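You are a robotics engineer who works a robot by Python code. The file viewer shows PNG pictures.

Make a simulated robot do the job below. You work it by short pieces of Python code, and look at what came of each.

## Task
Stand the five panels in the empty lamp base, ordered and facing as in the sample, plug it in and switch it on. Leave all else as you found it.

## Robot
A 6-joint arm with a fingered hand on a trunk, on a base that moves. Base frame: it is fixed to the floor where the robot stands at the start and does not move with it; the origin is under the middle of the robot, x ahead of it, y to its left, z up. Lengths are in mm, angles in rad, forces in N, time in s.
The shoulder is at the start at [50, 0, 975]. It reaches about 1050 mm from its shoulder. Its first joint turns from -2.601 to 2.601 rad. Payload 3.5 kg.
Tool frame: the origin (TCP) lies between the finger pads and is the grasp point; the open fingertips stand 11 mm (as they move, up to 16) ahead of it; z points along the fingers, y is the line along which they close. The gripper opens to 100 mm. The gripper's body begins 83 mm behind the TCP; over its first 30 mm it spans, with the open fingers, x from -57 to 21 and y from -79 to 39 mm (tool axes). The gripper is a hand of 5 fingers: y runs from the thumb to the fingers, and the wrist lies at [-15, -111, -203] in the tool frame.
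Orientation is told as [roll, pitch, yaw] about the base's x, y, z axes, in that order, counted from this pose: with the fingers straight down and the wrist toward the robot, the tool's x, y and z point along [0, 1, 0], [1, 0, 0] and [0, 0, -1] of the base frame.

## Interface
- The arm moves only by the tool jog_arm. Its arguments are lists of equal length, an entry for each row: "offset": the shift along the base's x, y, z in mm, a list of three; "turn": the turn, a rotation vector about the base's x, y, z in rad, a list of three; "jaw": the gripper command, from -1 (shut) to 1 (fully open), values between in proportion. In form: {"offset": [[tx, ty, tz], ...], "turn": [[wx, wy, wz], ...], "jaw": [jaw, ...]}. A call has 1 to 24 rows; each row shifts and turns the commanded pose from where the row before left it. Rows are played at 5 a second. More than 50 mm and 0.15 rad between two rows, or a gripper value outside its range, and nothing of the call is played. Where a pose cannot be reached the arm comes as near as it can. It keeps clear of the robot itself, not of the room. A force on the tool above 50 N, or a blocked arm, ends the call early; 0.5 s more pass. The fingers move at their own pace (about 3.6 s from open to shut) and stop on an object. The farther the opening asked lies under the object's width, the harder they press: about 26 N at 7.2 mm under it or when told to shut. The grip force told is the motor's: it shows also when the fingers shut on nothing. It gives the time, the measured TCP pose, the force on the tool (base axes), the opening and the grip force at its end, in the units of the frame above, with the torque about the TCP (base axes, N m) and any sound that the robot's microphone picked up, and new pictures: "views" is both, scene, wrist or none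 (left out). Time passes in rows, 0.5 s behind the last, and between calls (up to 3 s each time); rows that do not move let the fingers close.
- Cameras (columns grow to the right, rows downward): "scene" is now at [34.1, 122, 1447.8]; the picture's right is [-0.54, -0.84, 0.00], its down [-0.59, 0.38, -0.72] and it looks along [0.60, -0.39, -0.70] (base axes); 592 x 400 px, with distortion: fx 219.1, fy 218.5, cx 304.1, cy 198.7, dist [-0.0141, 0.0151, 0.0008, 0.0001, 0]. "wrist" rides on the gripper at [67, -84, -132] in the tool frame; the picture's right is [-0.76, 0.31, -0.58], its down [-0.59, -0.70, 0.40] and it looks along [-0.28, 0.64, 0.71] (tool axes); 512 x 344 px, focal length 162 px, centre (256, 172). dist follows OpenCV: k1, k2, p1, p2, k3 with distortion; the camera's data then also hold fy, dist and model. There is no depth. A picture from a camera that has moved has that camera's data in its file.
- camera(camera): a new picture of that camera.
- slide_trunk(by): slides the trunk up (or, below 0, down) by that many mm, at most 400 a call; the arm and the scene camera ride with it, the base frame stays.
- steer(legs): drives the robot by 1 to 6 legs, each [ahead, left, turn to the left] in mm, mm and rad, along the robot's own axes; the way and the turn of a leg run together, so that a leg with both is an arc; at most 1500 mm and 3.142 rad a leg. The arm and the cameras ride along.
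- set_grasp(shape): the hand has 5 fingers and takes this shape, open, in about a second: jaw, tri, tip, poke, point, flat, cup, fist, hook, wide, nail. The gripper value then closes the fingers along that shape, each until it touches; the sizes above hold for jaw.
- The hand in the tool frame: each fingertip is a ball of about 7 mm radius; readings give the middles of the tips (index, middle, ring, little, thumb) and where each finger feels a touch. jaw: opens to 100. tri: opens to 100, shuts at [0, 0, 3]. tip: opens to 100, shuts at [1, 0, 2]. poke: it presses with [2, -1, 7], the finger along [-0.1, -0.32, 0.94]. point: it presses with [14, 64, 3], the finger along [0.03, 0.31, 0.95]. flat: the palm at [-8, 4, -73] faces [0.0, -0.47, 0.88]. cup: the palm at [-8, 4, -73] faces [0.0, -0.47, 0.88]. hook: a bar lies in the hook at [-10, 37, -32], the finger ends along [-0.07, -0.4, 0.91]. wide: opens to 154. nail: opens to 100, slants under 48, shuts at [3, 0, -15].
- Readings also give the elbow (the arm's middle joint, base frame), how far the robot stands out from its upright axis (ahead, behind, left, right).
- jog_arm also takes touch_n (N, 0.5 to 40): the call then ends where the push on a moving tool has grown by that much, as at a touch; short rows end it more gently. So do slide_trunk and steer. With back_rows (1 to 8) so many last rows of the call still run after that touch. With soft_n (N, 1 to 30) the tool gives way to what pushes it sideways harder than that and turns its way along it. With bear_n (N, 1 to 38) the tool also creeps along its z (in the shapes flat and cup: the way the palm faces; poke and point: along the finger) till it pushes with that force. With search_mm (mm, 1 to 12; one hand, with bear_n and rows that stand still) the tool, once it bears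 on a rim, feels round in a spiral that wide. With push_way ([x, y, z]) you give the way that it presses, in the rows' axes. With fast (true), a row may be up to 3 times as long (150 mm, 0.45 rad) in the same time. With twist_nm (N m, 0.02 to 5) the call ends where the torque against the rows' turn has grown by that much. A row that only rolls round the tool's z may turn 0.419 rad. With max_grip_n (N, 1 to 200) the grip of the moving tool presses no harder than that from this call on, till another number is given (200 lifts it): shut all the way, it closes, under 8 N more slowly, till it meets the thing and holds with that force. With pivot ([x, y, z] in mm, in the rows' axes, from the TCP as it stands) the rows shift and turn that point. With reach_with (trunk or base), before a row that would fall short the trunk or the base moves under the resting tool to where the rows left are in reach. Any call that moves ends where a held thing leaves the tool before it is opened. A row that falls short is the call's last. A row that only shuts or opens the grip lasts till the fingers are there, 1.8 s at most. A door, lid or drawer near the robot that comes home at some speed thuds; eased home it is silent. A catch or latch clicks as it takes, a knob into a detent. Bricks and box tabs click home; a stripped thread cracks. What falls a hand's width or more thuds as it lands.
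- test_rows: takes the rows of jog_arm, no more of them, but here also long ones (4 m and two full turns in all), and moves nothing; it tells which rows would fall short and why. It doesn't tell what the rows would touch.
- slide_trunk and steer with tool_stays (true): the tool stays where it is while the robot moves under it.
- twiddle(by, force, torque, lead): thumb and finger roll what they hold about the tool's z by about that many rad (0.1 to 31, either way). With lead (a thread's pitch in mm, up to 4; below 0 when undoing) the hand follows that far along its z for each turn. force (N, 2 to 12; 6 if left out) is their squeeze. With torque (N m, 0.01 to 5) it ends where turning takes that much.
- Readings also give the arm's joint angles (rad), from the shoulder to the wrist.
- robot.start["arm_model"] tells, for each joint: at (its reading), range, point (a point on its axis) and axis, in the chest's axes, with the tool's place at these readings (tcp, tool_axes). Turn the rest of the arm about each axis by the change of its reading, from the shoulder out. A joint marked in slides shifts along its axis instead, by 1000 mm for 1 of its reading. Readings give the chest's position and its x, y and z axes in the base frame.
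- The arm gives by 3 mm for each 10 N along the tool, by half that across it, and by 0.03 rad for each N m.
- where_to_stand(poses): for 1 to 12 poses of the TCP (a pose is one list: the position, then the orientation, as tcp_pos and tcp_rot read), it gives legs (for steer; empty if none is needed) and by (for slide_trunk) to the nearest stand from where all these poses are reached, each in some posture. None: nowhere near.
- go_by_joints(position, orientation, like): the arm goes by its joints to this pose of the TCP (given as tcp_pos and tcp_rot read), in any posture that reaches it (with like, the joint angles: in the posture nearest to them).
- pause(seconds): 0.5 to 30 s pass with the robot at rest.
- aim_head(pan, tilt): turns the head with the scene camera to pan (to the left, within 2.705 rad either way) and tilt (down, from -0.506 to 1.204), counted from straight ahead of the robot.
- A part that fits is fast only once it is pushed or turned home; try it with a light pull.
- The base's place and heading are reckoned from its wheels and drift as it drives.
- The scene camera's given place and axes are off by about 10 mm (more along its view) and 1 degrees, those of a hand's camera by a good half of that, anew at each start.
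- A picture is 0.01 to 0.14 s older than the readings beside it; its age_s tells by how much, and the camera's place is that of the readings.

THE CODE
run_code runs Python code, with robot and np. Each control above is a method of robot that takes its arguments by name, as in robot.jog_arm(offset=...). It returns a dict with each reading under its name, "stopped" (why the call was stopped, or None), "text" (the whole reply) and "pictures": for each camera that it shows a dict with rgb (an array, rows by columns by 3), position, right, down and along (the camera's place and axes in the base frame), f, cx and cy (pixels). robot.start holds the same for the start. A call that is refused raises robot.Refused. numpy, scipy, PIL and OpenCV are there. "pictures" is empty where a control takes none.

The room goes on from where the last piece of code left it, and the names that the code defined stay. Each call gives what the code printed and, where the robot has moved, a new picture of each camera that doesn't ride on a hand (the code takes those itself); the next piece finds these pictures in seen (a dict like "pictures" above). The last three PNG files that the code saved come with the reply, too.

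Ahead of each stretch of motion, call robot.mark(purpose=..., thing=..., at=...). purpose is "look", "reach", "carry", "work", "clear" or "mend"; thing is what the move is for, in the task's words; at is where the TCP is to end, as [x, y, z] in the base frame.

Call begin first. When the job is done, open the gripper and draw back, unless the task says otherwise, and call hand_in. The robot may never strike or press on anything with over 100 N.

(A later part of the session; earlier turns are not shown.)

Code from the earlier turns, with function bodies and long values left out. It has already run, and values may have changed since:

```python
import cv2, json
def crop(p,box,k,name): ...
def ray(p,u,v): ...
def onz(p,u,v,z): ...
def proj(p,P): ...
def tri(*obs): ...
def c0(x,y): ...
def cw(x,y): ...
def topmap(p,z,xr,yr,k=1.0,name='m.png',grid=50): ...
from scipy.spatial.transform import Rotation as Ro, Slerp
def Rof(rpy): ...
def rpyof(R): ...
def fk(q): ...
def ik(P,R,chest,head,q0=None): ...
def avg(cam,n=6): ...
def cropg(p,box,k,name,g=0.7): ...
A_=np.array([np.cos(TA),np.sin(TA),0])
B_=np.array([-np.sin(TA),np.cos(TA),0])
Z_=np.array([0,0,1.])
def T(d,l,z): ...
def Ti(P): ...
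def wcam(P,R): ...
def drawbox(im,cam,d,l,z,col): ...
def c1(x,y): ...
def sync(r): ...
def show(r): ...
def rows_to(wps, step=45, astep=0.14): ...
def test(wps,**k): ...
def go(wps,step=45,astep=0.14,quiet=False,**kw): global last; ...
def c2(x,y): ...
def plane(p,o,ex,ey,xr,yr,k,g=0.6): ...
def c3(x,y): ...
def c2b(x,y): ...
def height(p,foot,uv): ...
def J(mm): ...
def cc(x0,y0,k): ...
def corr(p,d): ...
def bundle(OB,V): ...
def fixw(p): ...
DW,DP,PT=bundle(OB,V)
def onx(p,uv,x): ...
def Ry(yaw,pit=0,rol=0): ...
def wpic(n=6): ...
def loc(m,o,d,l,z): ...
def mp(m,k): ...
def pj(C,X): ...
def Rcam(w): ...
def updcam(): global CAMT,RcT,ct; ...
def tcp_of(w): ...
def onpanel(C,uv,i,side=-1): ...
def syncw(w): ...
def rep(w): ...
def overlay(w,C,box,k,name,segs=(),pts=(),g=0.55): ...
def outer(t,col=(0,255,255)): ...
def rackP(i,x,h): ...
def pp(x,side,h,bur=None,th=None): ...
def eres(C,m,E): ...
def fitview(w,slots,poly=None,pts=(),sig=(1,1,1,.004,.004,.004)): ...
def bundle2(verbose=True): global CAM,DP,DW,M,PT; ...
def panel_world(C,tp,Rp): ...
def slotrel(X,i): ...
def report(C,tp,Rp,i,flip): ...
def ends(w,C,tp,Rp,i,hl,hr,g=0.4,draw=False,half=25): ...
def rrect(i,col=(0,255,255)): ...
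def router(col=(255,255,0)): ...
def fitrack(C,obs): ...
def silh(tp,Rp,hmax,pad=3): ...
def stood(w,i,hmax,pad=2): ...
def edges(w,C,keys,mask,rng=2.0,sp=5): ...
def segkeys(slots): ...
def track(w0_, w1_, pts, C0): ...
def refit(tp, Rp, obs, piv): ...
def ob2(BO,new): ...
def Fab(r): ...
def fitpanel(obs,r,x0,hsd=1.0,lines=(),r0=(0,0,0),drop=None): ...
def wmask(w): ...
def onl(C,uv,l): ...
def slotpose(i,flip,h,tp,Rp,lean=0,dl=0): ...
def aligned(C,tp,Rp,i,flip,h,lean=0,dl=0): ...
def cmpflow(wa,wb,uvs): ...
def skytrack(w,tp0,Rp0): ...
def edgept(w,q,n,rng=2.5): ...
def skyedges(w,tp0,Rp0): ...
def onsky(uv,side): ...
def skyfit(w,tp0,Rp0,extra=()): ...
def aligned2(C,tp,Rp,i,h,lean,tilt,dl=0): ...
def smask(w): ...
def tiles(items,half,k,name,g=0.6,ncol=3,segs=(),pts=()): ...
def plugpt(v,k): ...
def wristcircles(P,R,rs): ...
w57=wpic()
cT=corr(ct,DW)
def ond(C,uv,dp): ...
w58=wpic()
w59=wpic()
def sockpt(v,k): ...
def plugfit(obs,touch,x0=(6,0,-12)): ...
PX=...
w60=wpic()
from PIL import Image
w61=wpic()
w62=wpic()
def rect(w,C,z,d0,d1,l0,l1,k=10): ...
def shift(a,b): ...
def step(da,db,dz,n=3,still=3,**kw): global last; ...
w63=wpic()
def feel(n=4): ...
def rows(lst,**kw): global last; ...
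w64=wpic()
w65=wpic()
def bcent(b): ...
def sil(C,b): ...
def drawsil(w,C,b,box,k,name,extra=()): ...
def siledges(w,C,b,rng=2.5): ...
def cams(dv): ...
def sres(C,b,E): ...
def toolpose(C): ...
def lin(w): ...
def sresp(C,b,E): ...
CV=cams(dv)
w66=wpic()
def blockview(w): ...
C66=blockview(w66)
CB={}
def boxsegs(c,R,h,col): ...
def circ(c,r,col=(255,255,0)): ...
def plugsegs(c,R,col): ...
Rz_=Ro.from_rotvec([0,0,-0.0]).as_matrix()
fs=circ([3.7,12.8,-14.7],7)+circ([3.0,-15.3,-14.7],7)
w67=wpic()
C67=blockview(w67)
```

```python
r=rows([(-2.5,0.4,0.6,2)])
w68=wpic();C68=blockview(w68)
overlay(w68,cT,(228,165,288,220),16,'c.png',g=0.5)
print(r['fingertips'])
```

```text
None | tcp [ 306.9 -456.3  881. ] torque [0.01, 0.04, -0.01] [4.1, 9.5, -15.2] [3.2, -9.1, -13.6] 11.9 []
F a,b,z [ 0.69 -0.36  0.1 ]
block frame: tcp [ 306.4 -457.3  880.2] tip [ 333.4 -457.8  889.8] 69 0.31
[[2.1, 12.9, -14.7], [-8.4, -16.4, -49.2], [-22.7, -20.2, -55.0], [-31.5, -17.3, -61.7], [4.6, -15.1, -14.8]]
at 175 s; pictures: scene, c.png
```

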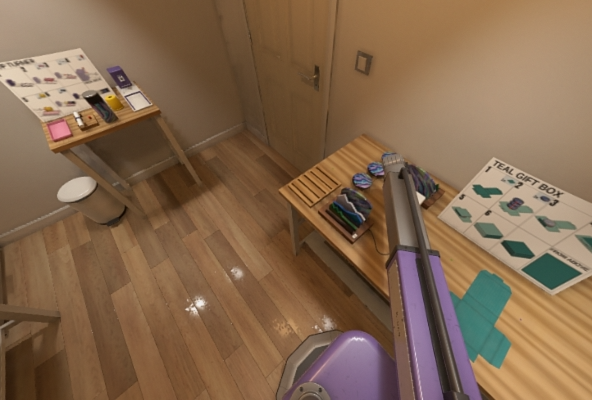

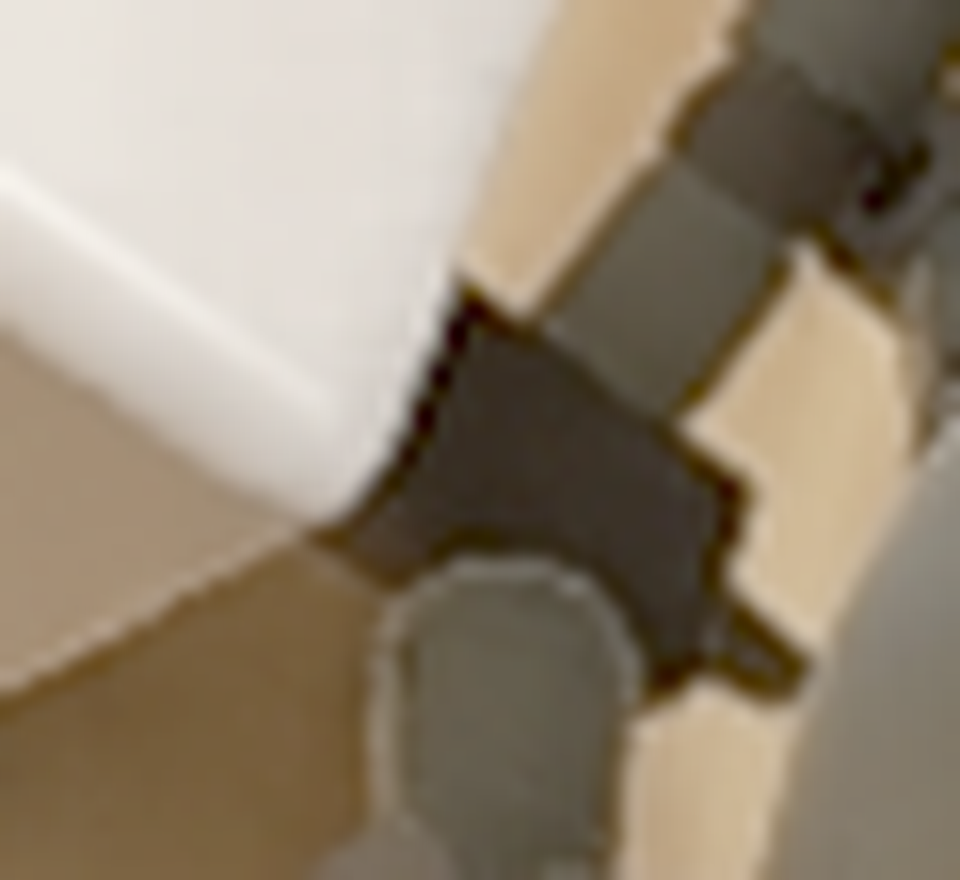

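```python
r=rows([(0.8,0.6,0.2,1),(11,0,0,11)],touch_n=4.5)
w69=wpic();C69=blockview(w69)
overlay(w69,cT,(228,165,288,220),16,'c.png',g=0.5)
print(r['fingertips'])
```

```text
stopped in row 5: the force on the tool changed by as much as was asked; the commanded pose now lies on the row's line, as far along as the tool got | tcp [ 308.5 -455.7  881.5] torque [-0.01, -0.03, -0.02] [4.5, 9.1, -14.1] [3.1, -8.9, -13.1] 11.3 []
F a,b,z [-2.69 -0.8   1.  ]
block frame: tcp [ 307.8 -457.1  880.9] tip [ 334.8 -457.5  890.5] 71 0.33
[[3.8, 12.4, -13.7], [-8.4, -16.4, -49.2], [-22.7, -20.2, -55.0], [-31.5, -17.3, -61.7], [2.6, -14.2, -14.9]]
at 177 s; pictures: scene, c.png
```

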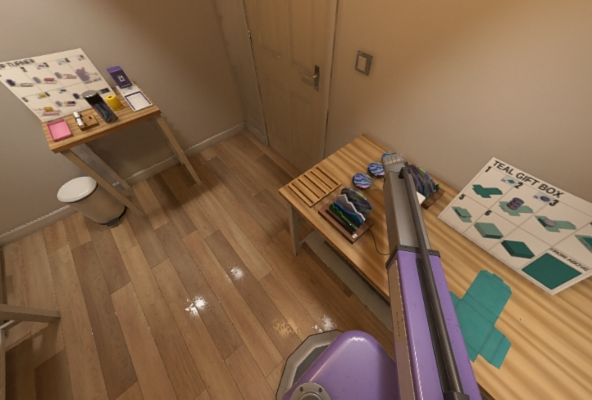

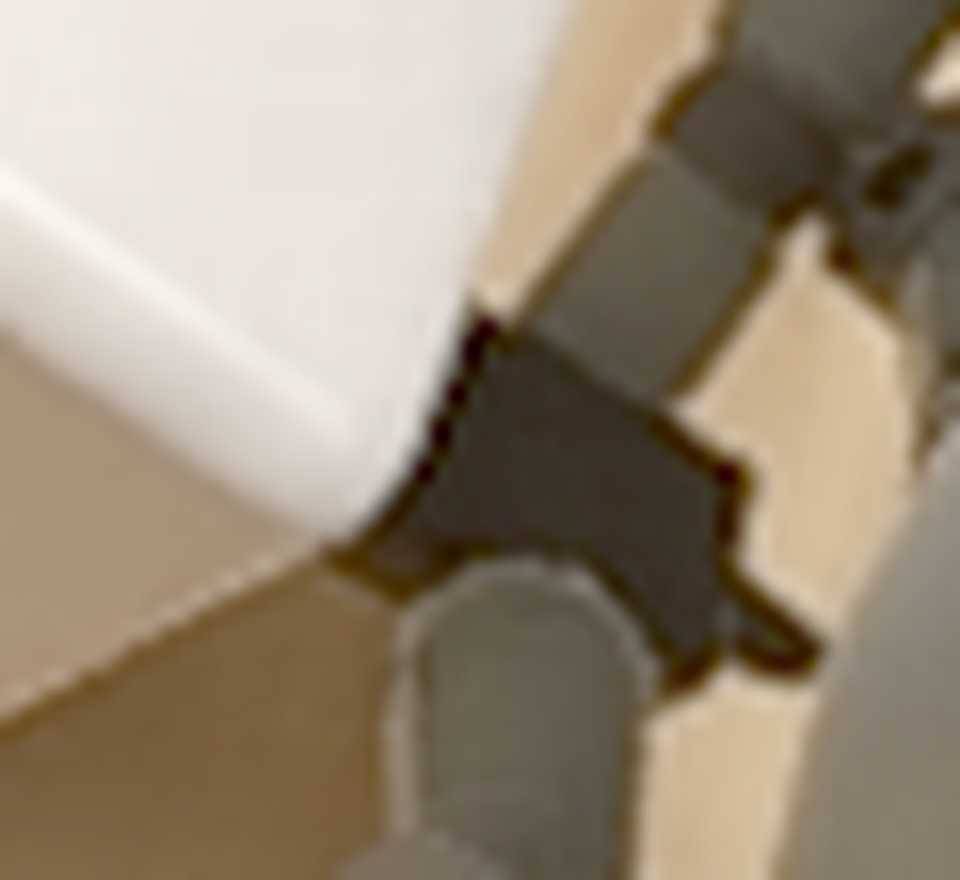

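```python
def rectT(w,z,x0=-12,x1=36,y0=-20,y1=16,k=20,C=None):
    xx,yy=np.meshgrid(np.arange(x1,x0,-1/k),np.arange(y0,y1,1/k),indexing='ij')
    X=np.stack([xx.ravel(),yy.ravel(),np.full(xx.size,z)],1)
    uv=pj(cT,X).reshape(xx.shape+(2,)).astype(np.float32)
    return cv2.remap(w['rgb'].astype(np.float32),uv[...,0],uv[...,1],cv2.INTER_LANCZOS4)
out=[]
for w in(w59,w60,w61):
    a=rectT(w,-14.4,k=14);a=(255*np.clip((a-15)/170,0,1)**0.5).astype(np.uint8).copy()
    for y in range(-20,16,2): cv2.line(a,((y+20)*14,0),((y+20)*14,14 if y%10 else 30),(0,255,255),1)
    for x in range(-12,36,2): cv2.line(a,(0,(36-x)*14),(14 if x%10 else 30,(36-x)*14),(0,255,255),1)
    out.append(a)
Image.fromarray(np.hstack(out)).save('a.png')
out=[]
for w in(w65,w68,w69):
    a=rectT(w,-14.4,k=14);a=(255*np.clip((a-15)/170,0,1)**0.5).astype(np.uint8).copy()
    for y in range(-20,16,2): cv2.line(a,((y+20)*14,0),((y+20)*14,14 if y%10 else 30),(0,255,255),1)
    for x in range(-12,36,2): cv2.line(a,(0,(36-x)*14),(14 if x%10 else 30,(36-x)*14),(0,255,255),1)
    out.append(a)
Image.fromarray(np.hstack(out)).save('b.png')
```

```text
at 177 s; pictures: a.png, b.png
```

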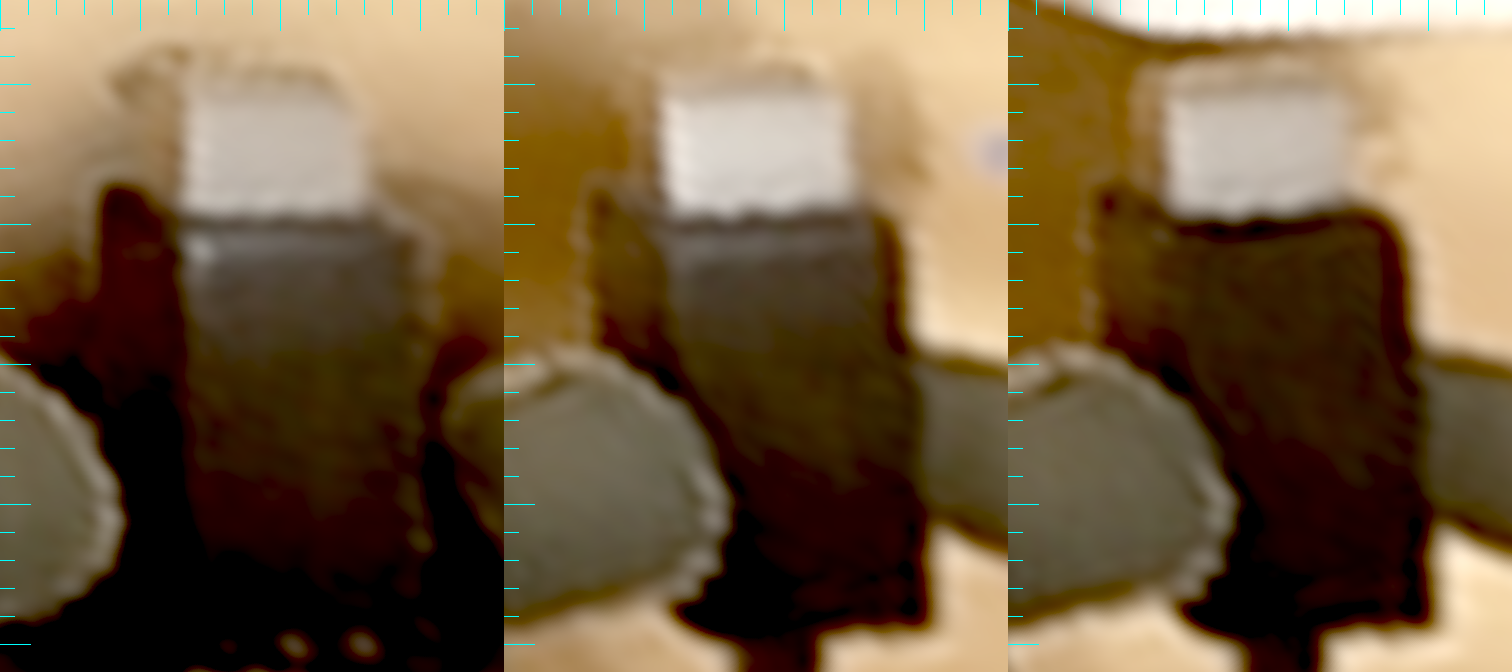

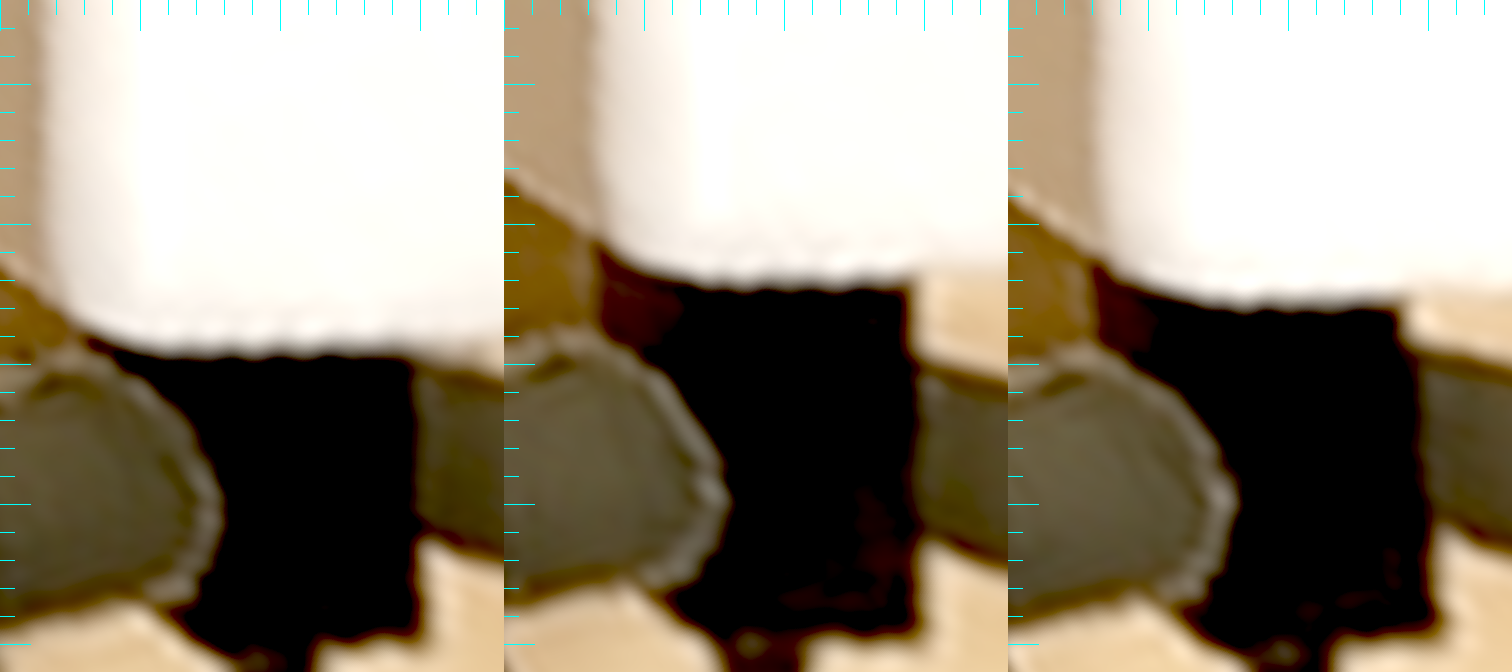

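```python
def plugedges(w,xmax):
    k=10;a=rectT(w,-14.4,x0=-22,x1=36,y0=-20,y1=16,k=k).mean(2)
    X=lambda i:36-i/k;Y=lambda j:-20+j/k
    pts=[]
    for x in list(np.arange(-7.5,-3,0.5))+list(np.arange(0.5,xmax,0.5)):
        if 7.5<x<12: continue
        i=int((36-x)*k);pf=a[i-2:i+3].mean(0);j0,j1=int(25*k),int(33*k);seg=pf[j0:j1]
        g=np.gradient(seg);j=g.argmax();lo=seg[max(j-20,0)];hi=seg[min(j+20,len(seg)-1)]
        pts.append((x,Y(j0+j)))
    pts=np.array(pts);e=np.polyfit(pts[:,0],pts[:,1],1)
    rp=[]
    for y in np.arange(4,8,0.5):
        j=int((y+20)*k);pf=a[:,j-2:j+3].mean(1);i0,i1=int(42*k),int(49*k);rp.append(X(i0+np.gradient(pf[i0:i1]).argmax()))
    # cord stub centre
    cs=[]
    for x in np.arange(-13,-17,-0.5):
        i=int((36-x)*k);pf=a[i-2:i+3].mean(0)[15*k:26*k];ww=np.clip(np.percentile(pf,60)-pf,0,None);cs.append(-5+(ww*np.arange(len(pf))).sum()/ww.sum()/k)
    return e,np.mean(rp),np.mean(cs),(pts[:,1]-np.polyval(e,pts[:,0])).std()
allv=[('w60',w60,CV[0],17),('w61',w61,CV[1],17),('w62',w62,CV[2],7),('w63',w63,CV[3],7),('w64',w64,CV[4],7),('w65',w65,CV[5],7),('w66',w66,C66,7),('w67',w67,C67,7),('w68',w68,C68,7),('w69',w69,C69,7),('w60s',w60,CV[0],7),('w61s',w61,CV[1],7)]
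out=[]
for nme,w,C,xm in allv:
    e,xr,cs,sd=plugedges(w,xm);P,R=toolpose(C)
    yaw=-e[0];xt=xr-yaw*4.5+38;yt=np.polyval(e,29)-8.6
    print(nme,'yaw %.3f'%yaw,'edge y at 0: %.2f'%e[1],'rear %.2f'%xr,'stub %.2f'%cs,'yaw2 %.3f'%((cs-e[1]+10.7)/15),'sd %.2f'%sd,'tip',Ti(P+R@[xt,yt,-10.5]))
    a=rectT(w,-14.4,x0=-22,x1=20,k=9);out.append((255*np.clip((a-5)/200,0,1)**0.5).astype(np.uint8))
Image.fromarray(np.vstack([np.hstack(out[:5]),np.hstack(out[5:10])])).save('a.png')
```

```text
w60 yaw 0.082 edge y at 0: 10.40 rear -9.66 stub -0.03 yaw2 0.018 sd 0.28 tip [ 264.6 -475.5  886.8]
w61 yaw 0.079 edge y at 0: 10.35 rear -9.61 stub 0.01 yaw2 0.024 sd 0.25 tip [ 321.3 -460.   889. ]
w62 yaw 0.093 edge y at 0: 10.17 rear -9.56 stub -0.60 yaw2 -0.004 sd 0.16 tip [ 336.6 -458.3  889.1]
w63 yaw 0.120 edge y at 0: 10.22 rear -10.40 stub 0.06 yaw2 0.036 sd 0.25 tip [ 336.7 -457.9  890. ]
w64 yaw 0.098 edge y at 0: 9.95 rear -9.90 stub -0.40 yaw2 0.023 sd 0.27 tip [ 335.1 -458.7  890.6]
w65 yaw 0.097 edge y at 0: 10.05 rear -10.50 stub -0.15 yaw2 0.034 sd 0.23 tip [ 337.  -458.5  890.5]
w66 yaw 0.165 edge y at 0: 10.12 rear -11.59 stub 0.65 yaw2 0.081 sd 0.34 tip [ 336.5 -456.8  891.3]
w67 yaw 0.078 edge y at 0: 9.94 rear -10.55 stub -1.27 yaw2 -0.034 sd 0.19 tip [ 336.4 -457.2  890.5]
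w68 yaw 0.068 edge y at 0: 9.80 rear -10.25 stub -1.28 yaw2 -0.026 sd 0.25 tip [ 333.9 -456.5  890.6]
w69 yaw 0.153 edge y at 0: 10.13 rear -10.42 stub 0.53 yaw2 0.073 sd 0.20 tip [ 334.7 -454.1  891.4]
w60s yaw 0.103 edge y at 0: 10.35 rear -9.66 stub -0.03 yaw2 0.022 sd 0.29 tip [ 264.5 -474.9  886.8]
w61s yaw 0.095 edge y at 0: 10.31 rear -9.61 stub 0.01 yaw2 0.026 sd 0.28 tip [ 321.2 -459.4  889. ]
at 177 s; pictures: a.png
```

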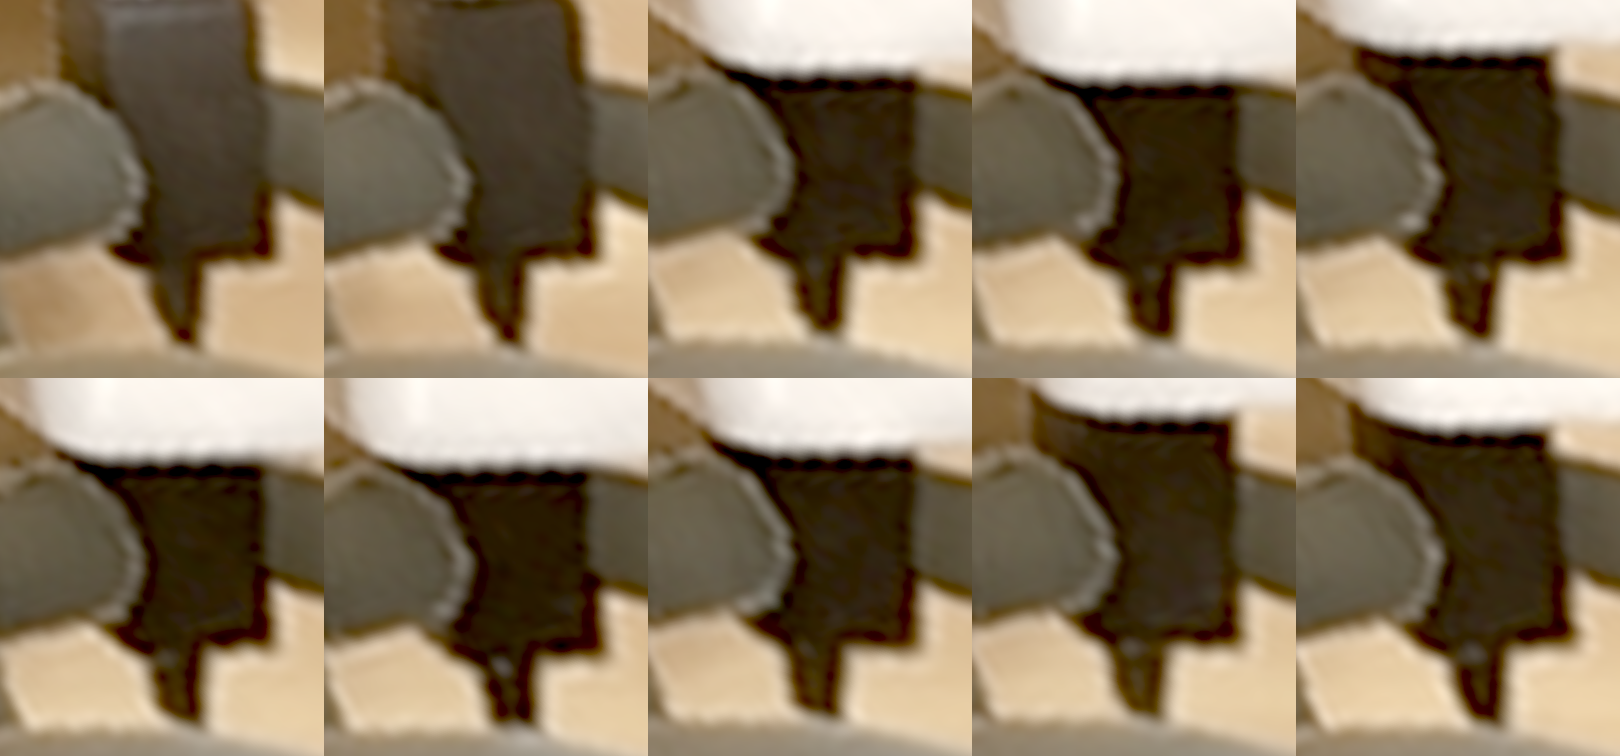

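```python
robot.mark(purpose='mend',thing='plug',at=T(305.5,-456.6,879.4).tolist())
Pn,Rn=toolpose(C69)
dR=Ro.from_rotvec(0.04*A_)*Ro.from_rotvec(-0.11*Z_)
R2=dR.as_matrix()@Rn
tipt=np.array([28.6,-1.9,-10.8])
P2=T(334,-458.2,890.2)-R2@tipt
print(Ti(Pn),Ti(P2))
d1=-2.0*A_;d2=(P2-Pn-d1)/2;rv=dR.as_rotvec()/2
r=robot.jog_arm(offset=[d1.tolist(),d2.tolist(),d2.tolist(),[0,0,0]],turn=[[0,0,0],rv.tolist(),rv.tolist(),[0,0,0]],jaw=[-1]*4);last=r;sync(r);Fab(r);print(r['stopped'],r['fingertips'])
def where(name='c.png'):
    w=wpic();C=blockview(w);e,xr,cs,sd=plugedges(w,7);P,R=toolpose(C)
    yaw=-e[0]-0.02;xt=xr-yaw*4.5+39;yt=np.polyval(e,29)-8.0
    axd=R@[1,-yaw,0]
    print('plug yaw in hand %.3f'%yaw,'stub yaw %.3f'%((cs-e[1]+10.7)/15+0.058),'in table %.3f'%(axd@B_),'rear %.2f'%xr,'sd %.2f'%sd,'tip tool',round(xt,1),round(yt,1),'tip',Ti(P+R@[xt,yt,-10.8]))
    overlay(w,cT,(208,145,308,240),10,name,g=0.5);return w,C
w70,C70=where()
```

```text
[ 307.8 -457.1  880.9] [ 305.4 -456.6  879.4]
F a,b,z [-0.56 -0.23 -0.4 ]
None [[3.8, 12.4, -13.7], [-8.4, -16.4, -49.2], [-22.7, -20.2, -55.0], [-31.5, -17.3, -61.7], [2.6, -14.2, -14.9]]
block frame: tcp [ 305.8 -456.1  879.4] tip [ 334.5 -457.7  890.1] 75 0.39
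plug yaw in hand 0.124 stub yaw 0.104 in table 0.015 rear -9.80 sd 0.22 tip tool 28.6 -2.1 tip [ 334.5 -457.6  890.1]
at 178 s; pictures: scene, c.png
```

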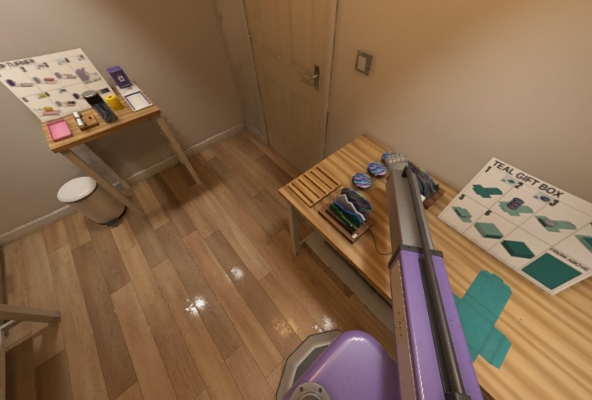

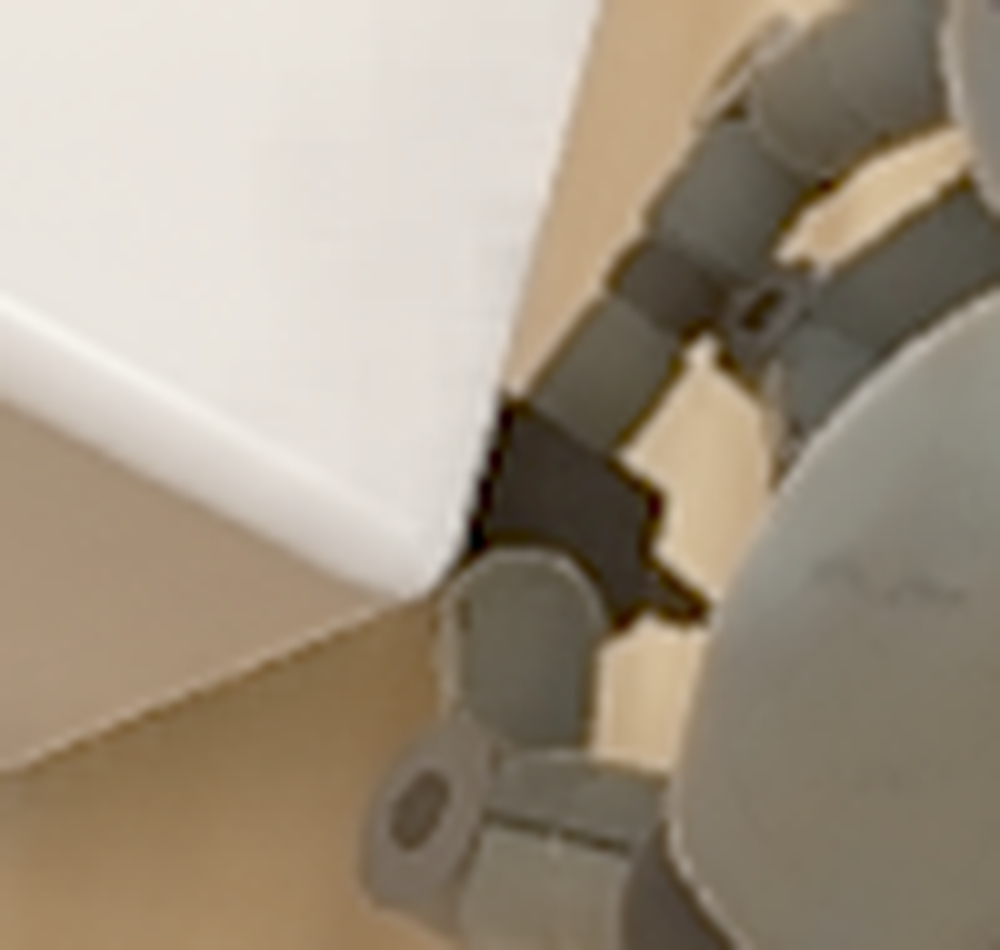

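```python
robot.mark(purpose='work',thing='plug',at=T(318,-457,879.4).tolist())
r=rows([(1.6,-0.8,0,2),(13,0,0,13)],touch_n=7)
w71,C71=where()
print(r['fingertips'])
```

```text
stopped in row 10: the force on the tool changed by as much as was asked; the commanded pose now lies on the row's line, as far along as the tool got | tcp [ 312.  -456.6  879.2] torque [-0.03, -0.03, 0.0] [3.2, 8.6, -14.9] [1.6, -9.7, -12.3] 12.1 []
F a,b,z [-3.89 -0.45  0.  ]
block frame: tcp [ 311.1 -456.9  879.4] tip [ 339.8 -458.4  890. ] 75 0.48
plug yaw in hand 0.216 stub yaw 0.107 in table 0.110 rear -10.97 sd 1.12 tip tool 27.1 -5.2 tip [ 338.6 -454.9  890.1]
[[3.4, 13.0, -14.7], [-8.4, -16.4, -49.2], [-22.7, -20.2, -55.0], [-31.5, -17.3, -61.7], [2.6, -14.2, -14.9]]
at 180 s; pictures: scene, c.png
```

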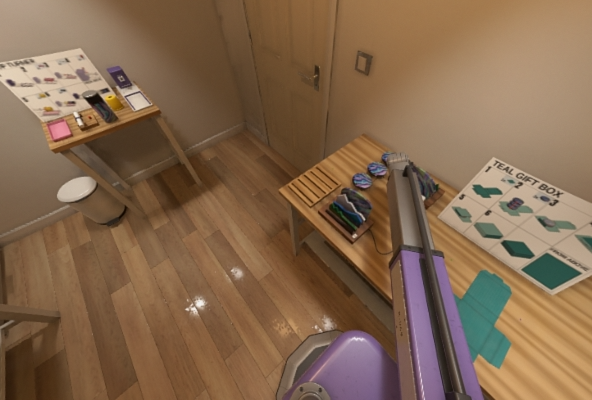

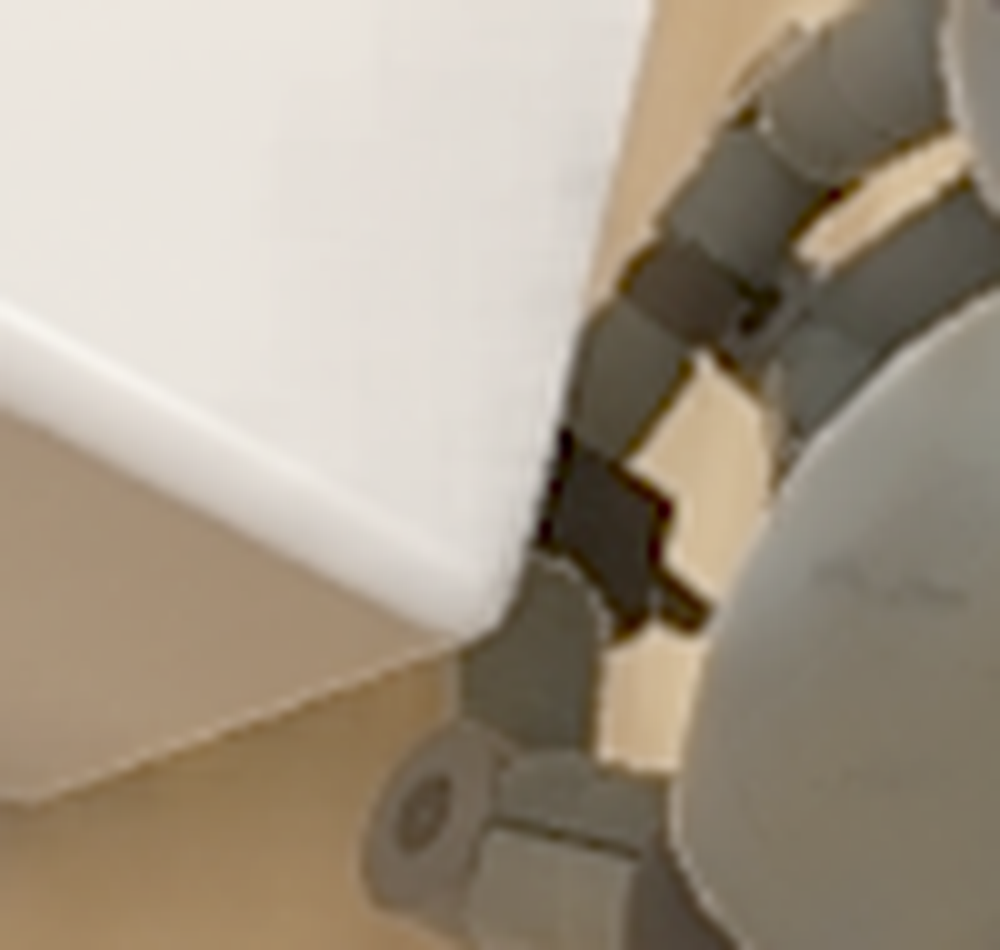

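```python
r=rows([(0,0,0,2),(14,0,0,16)],touch_n=12.5,max_grip_n=16)
print(r['text'][:500])
def where(name='c.png'):
    w=wpic();C=blockview(w);e,xr,cs,sd=plugedges(w,1);P,R=toolpose(C)
    yaw=(cs+0.6)/15+0.058;xt=xr-yaw*4.5+39
    print('stub yaw %.3f'%yaw,'rear %.2f'%xr,'tip depth',Ti(P+R@[xt,-2,-10.8])[0])
    overlay(w,cT,(208,145,308,240),10,name,g=0.5);return w,C
w72,C72=where()
```

```text
None | tcp [ 322.7 -455.8  880.5] torque [-0.03, -0.21, 0.05] [3.4, 9.8, -14.5] [1.5, -7.8, -12.0] 11.4 []
F a,b,z [-14.04  -0.45  -1.3 ]
time_s: 184.2
tcp_pos: [806.5, -221.8, 880.5]
tcp_rot: [-0.005, 0.035, -1.902]
wrist_force: [-13.8, 2.6, -1.3]
wrist_torque: [-0.03, -0.21, 0.05]
finger_gap: 11.4
finger_force: 16.4
shape: nail
fingertips: [[3.4, 13.7, -14.7], [-8.4, -16.4, -49.2], [-22.7, -20.2, -55.0], [-31.5, -17.3, -61.7], [4.3, -14.2, -15.1]]
touch: [[3.4, 9.8, -14.5], -, -, -, [1.5, -7.8, -12.0]]
joint angles: [-0.644, 1.412, 0.0, 0.293, -0.442, -1.834, 2.306]
elbow: [736.6, -161.7, 1102.8]
joints allow a turn about the to
block frame: tcp [ 322.8 -456.2  880.6] tip [ 351.4 -457.8  891.3] 64 0.6
stub yaw 0.111 rear -7.96 tip depth 353.4
at 184 s; pictures: scene, c.png
```

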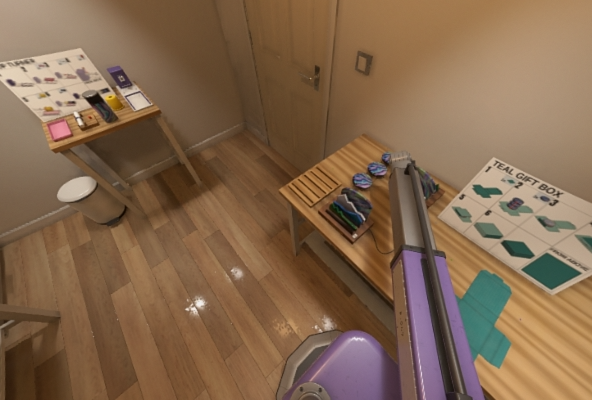

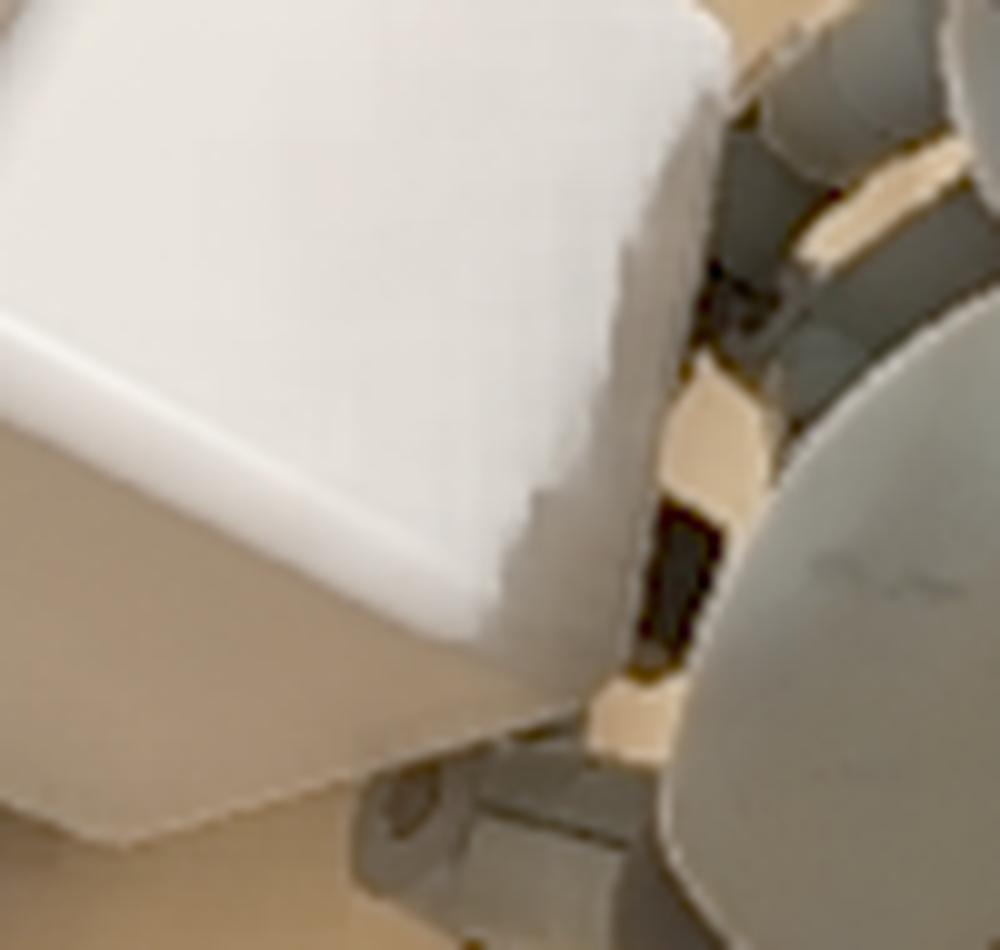

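```python
def rectW(w,C,z=894.2,d0=290,d1=345,l0=-480,l1=-435,k=12):
    a=rect(w,C,z,d0,d1,l0,l1,k).astype(float);a=(255*np.clip((a-5)/220,0,1)**0.55).astype(np.uint8).copy()
    for d in range(d0,d1,1): cv2.line(a,(0,(d1-d)*k),(8 if d%5 else (20 if d%10 else 36),(d1-d)*k),(255,0,0),1)
    for l in range(l0,l1,1): cv2.line(a,((l1-l)*k,0),((l1-l)*k,8 if l%5 else (20 if l%10 else 36)),(255,0,0),1)
    return a
Image.fromarray(np.hstack([rectW(w69,C69),rectW(w71,C71),rectW(w72,C72)])).save('a.png')
def rearpos(w,C,l=(-465,-461)):
    a=rect(w,C,894.2,290,320,l[0],l[1],10).astype(float).mean((1,2));g=np.gradient(a);i=g.argmax();return 320-i/10
print([ (n,rearpos(w,C)) for n,w,C in [('62',w62,CV[2]),('65',w65,CV[5]),('66',w66,C66),('69',w69,C69),('71',w71,C71),('72',w72,C72)]])
a=rect(w58,CB['w58'],848.3,195,255,-505,-465,12);b=rect(w57,CB['w57'],848.3,195,255,-505,-465,12)
a=np.hstack([a,b]);a=(255*(a/255.)**0.6).astype(np.uint8)
for d in range(195,255): cv2.line(a,(0,(255-d)*12),(8 if d%5 else 25,(255-d)*12),(255,0,0),1)
Image.fromarray(a).save('b.png')
```

```text
[('62', np.float64(299.9)), ('65', np.float64(299.0)), ('66', np.float64(291.4)), ('69', np.float64(296.6)), ('71', np.float64(299.8)), ('72', np.float64(303.1))]
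at 184 s; pictures: a.png, b.png
```

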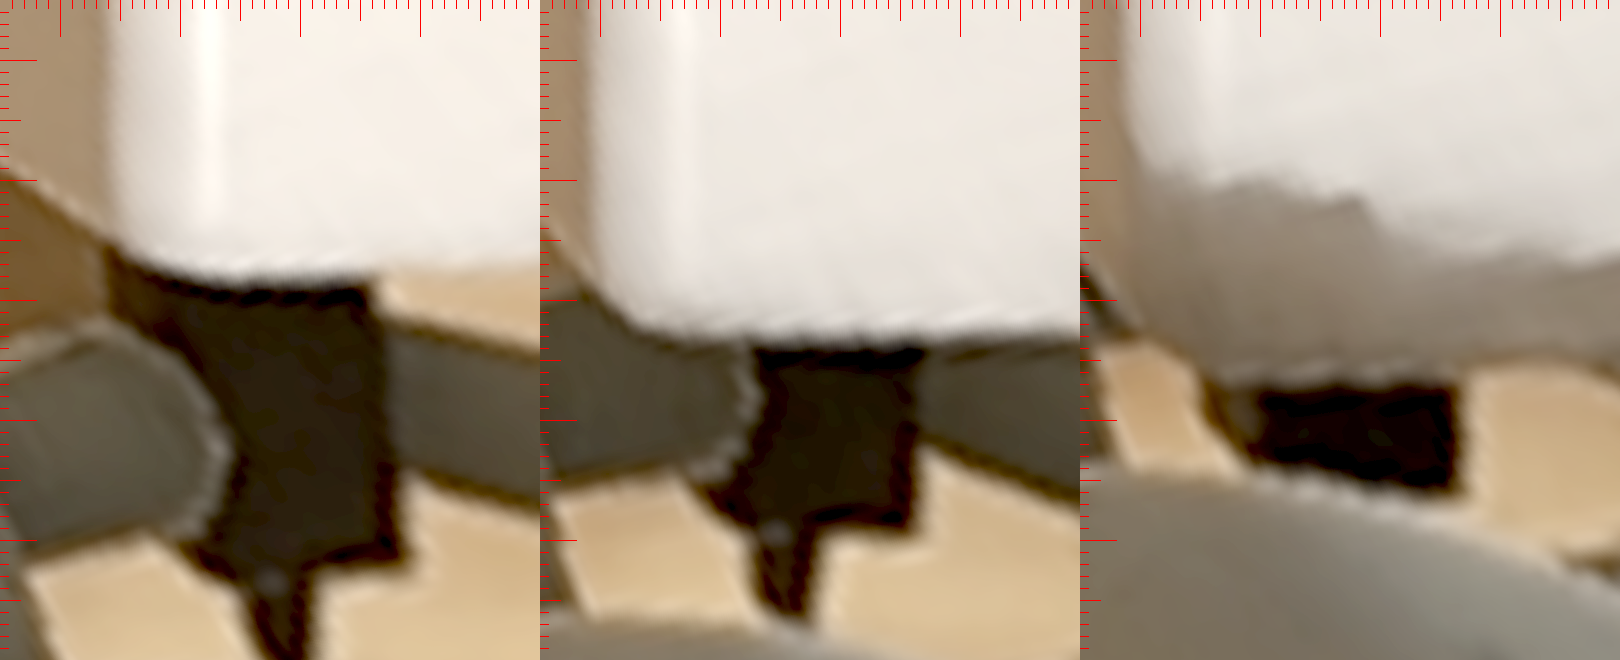

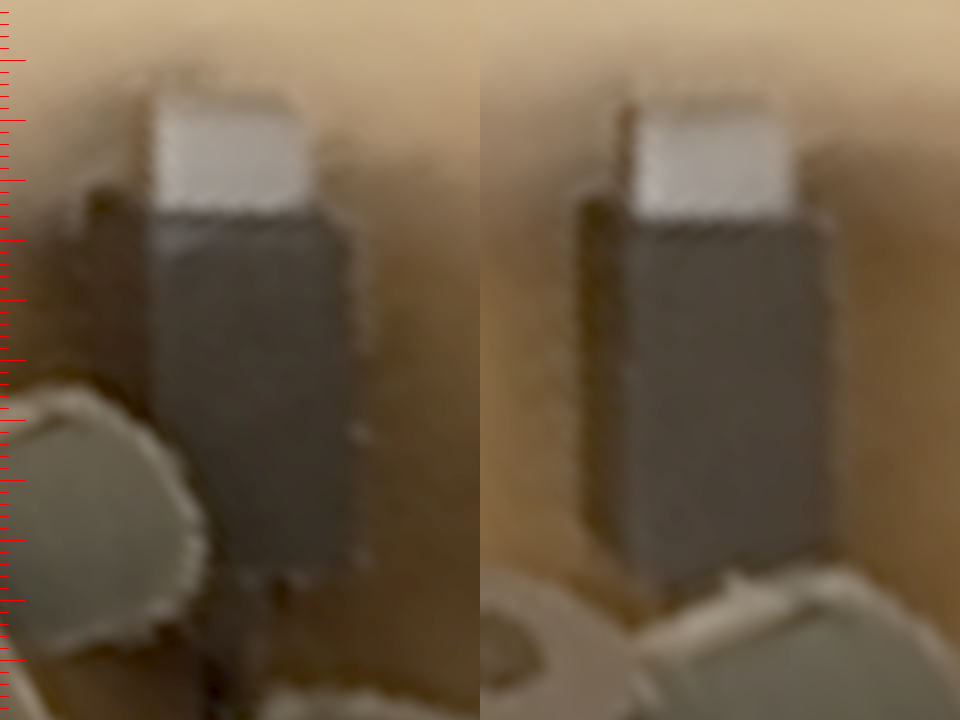

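```python
w72b=wpic(16)
def plugW(dr,col,l=-458.2,z=890.2):
    R=np.array([A_,B_,Z_]).T
    return boxsegs(T(dr+15,l,z),R,np.array([15,8,4]),col)
def enh(w,box,k,name,segs=(),C=None,lo=5,hi=150,g=0.5):
    w2=dict(w);w2['rgb']=255*np.clip((w['rgb'].astype(float)-lo)/(hi-lo),0,1);overlay(w2,C or cT,box,k,name,segs=segs,g=g)
enh(w72b,(255,180,300,230),20,'a.png')
enh(w72b,(255,180,300,230),20,'b.png',segs=plugW(299.8,(255,0,0))+plugW(307.1,(0,255,255)),C=C72)
enh(w71,(255,180,300,230),20,'c.png',segs=plugW(299.8,(255,0,0)),C=C71)
```

```text
at 184 s; pictures: a.png, b.png, c.png
```

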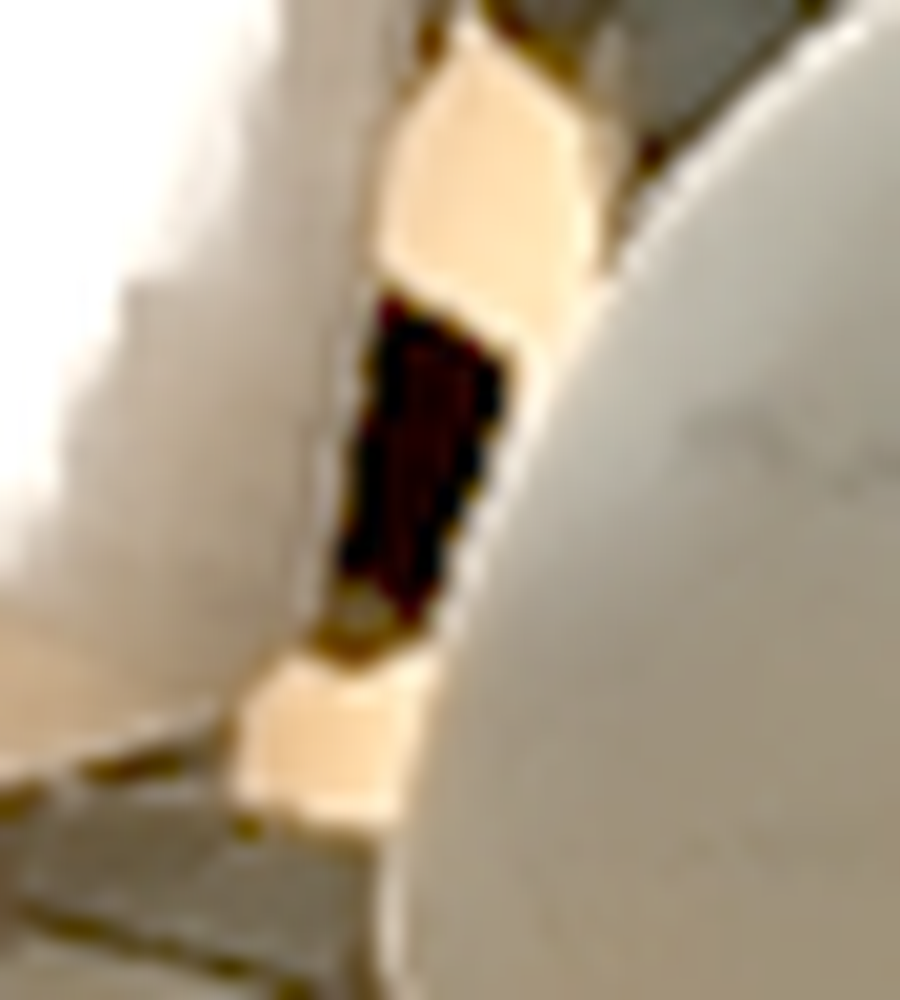

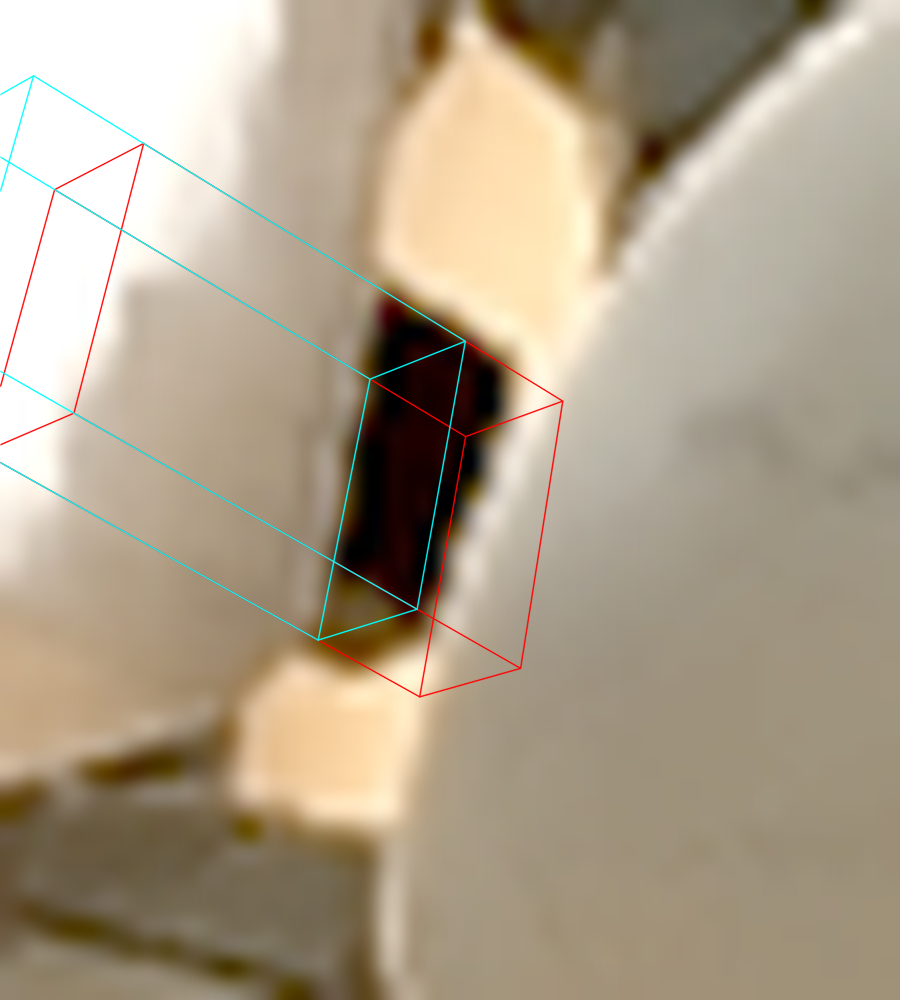

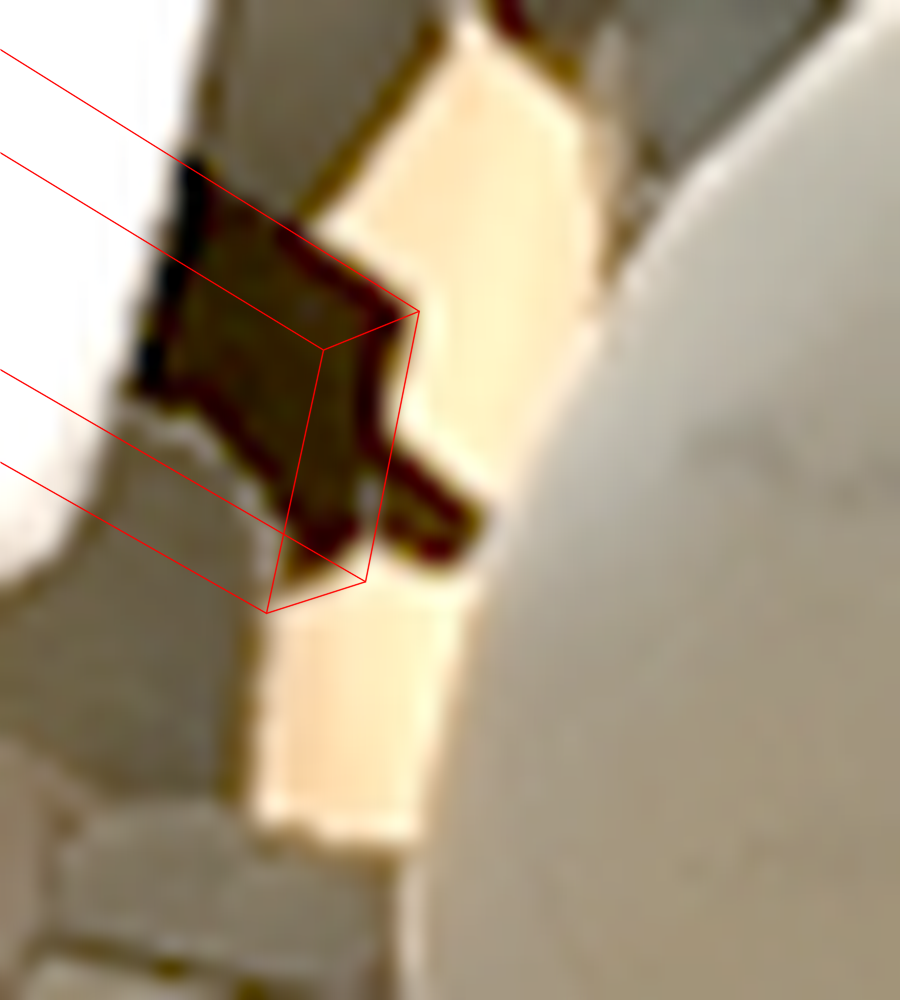

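```python
r=rows([(-3.4,0,-0.6,3),(0,0,0,2)])
for i in range(3):
    F=np.array(r.get('mean force',r['wrist_force']))@A_
    if F>1.8: break
    r=rows([(-0.7,0,0,1),(0,0,0,2)])
w73=wpic(12);C73=blockview(w73)
enh(w73,(255,180,300,230),20,'b.png',segs=plugW(299.8,(255,0,0))+plugW(307.1,(0,255,255)),C=C73)
Image.fromarray(np.hstack([rectW(w71,C71),rectW(w72,C72),rectW(w73,C73)])).save('a.png')
print(r['fingertips'])
```

```text
None | tcp [ 322.6 -455.9  880.5] torque [-0.06, -0.11, 0.06] [5.3, 8.8, -14.0] [6.9, -8.7, -12.2] 11.5 ['heard: snap']
F a,b,z [-7.74  1.65 -0.34]
None | tcp [ 322.2 -456.   880.3] torque [-0.04, -0.09, 0.07] [4.5, 9.2, -13.7] [7.7, -9.3, -11.7] 11.5 []
F a,b,z [-6.24  2.7   1.76]
None | tcp [ 320.2 -457.1  880.2] torque [0.01, -0.15, -0.02] [6.6, 8.7, -13.7] [8.8, -8.8, -11.8] 11.5 []
F a,b,z [-7.71  0.    1.35]
None | tcp [ 319.8 -457.1  880.3] torque [0.04, -0.11, -0.06] [8.4, 8.7, -14.2] [9.3, -9.1, -12.0] 11.3 []
F a,b,z [-6.17 -1.73 -0.1 ]
block frame: tcp [ 320.3 -457.3  880.3] tip [ 348.9 -458.9  891.1] 69 0.89
[[7.9, 12.8, -15.8], [-8.4, -16.4, -49.2], [-22.7, -20.2, -55.0], [-31.5, -17.3, -61.7], [5.9, -15.2, -14.5]]
at 187 s; pictures: scene, b.png, a.png
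```

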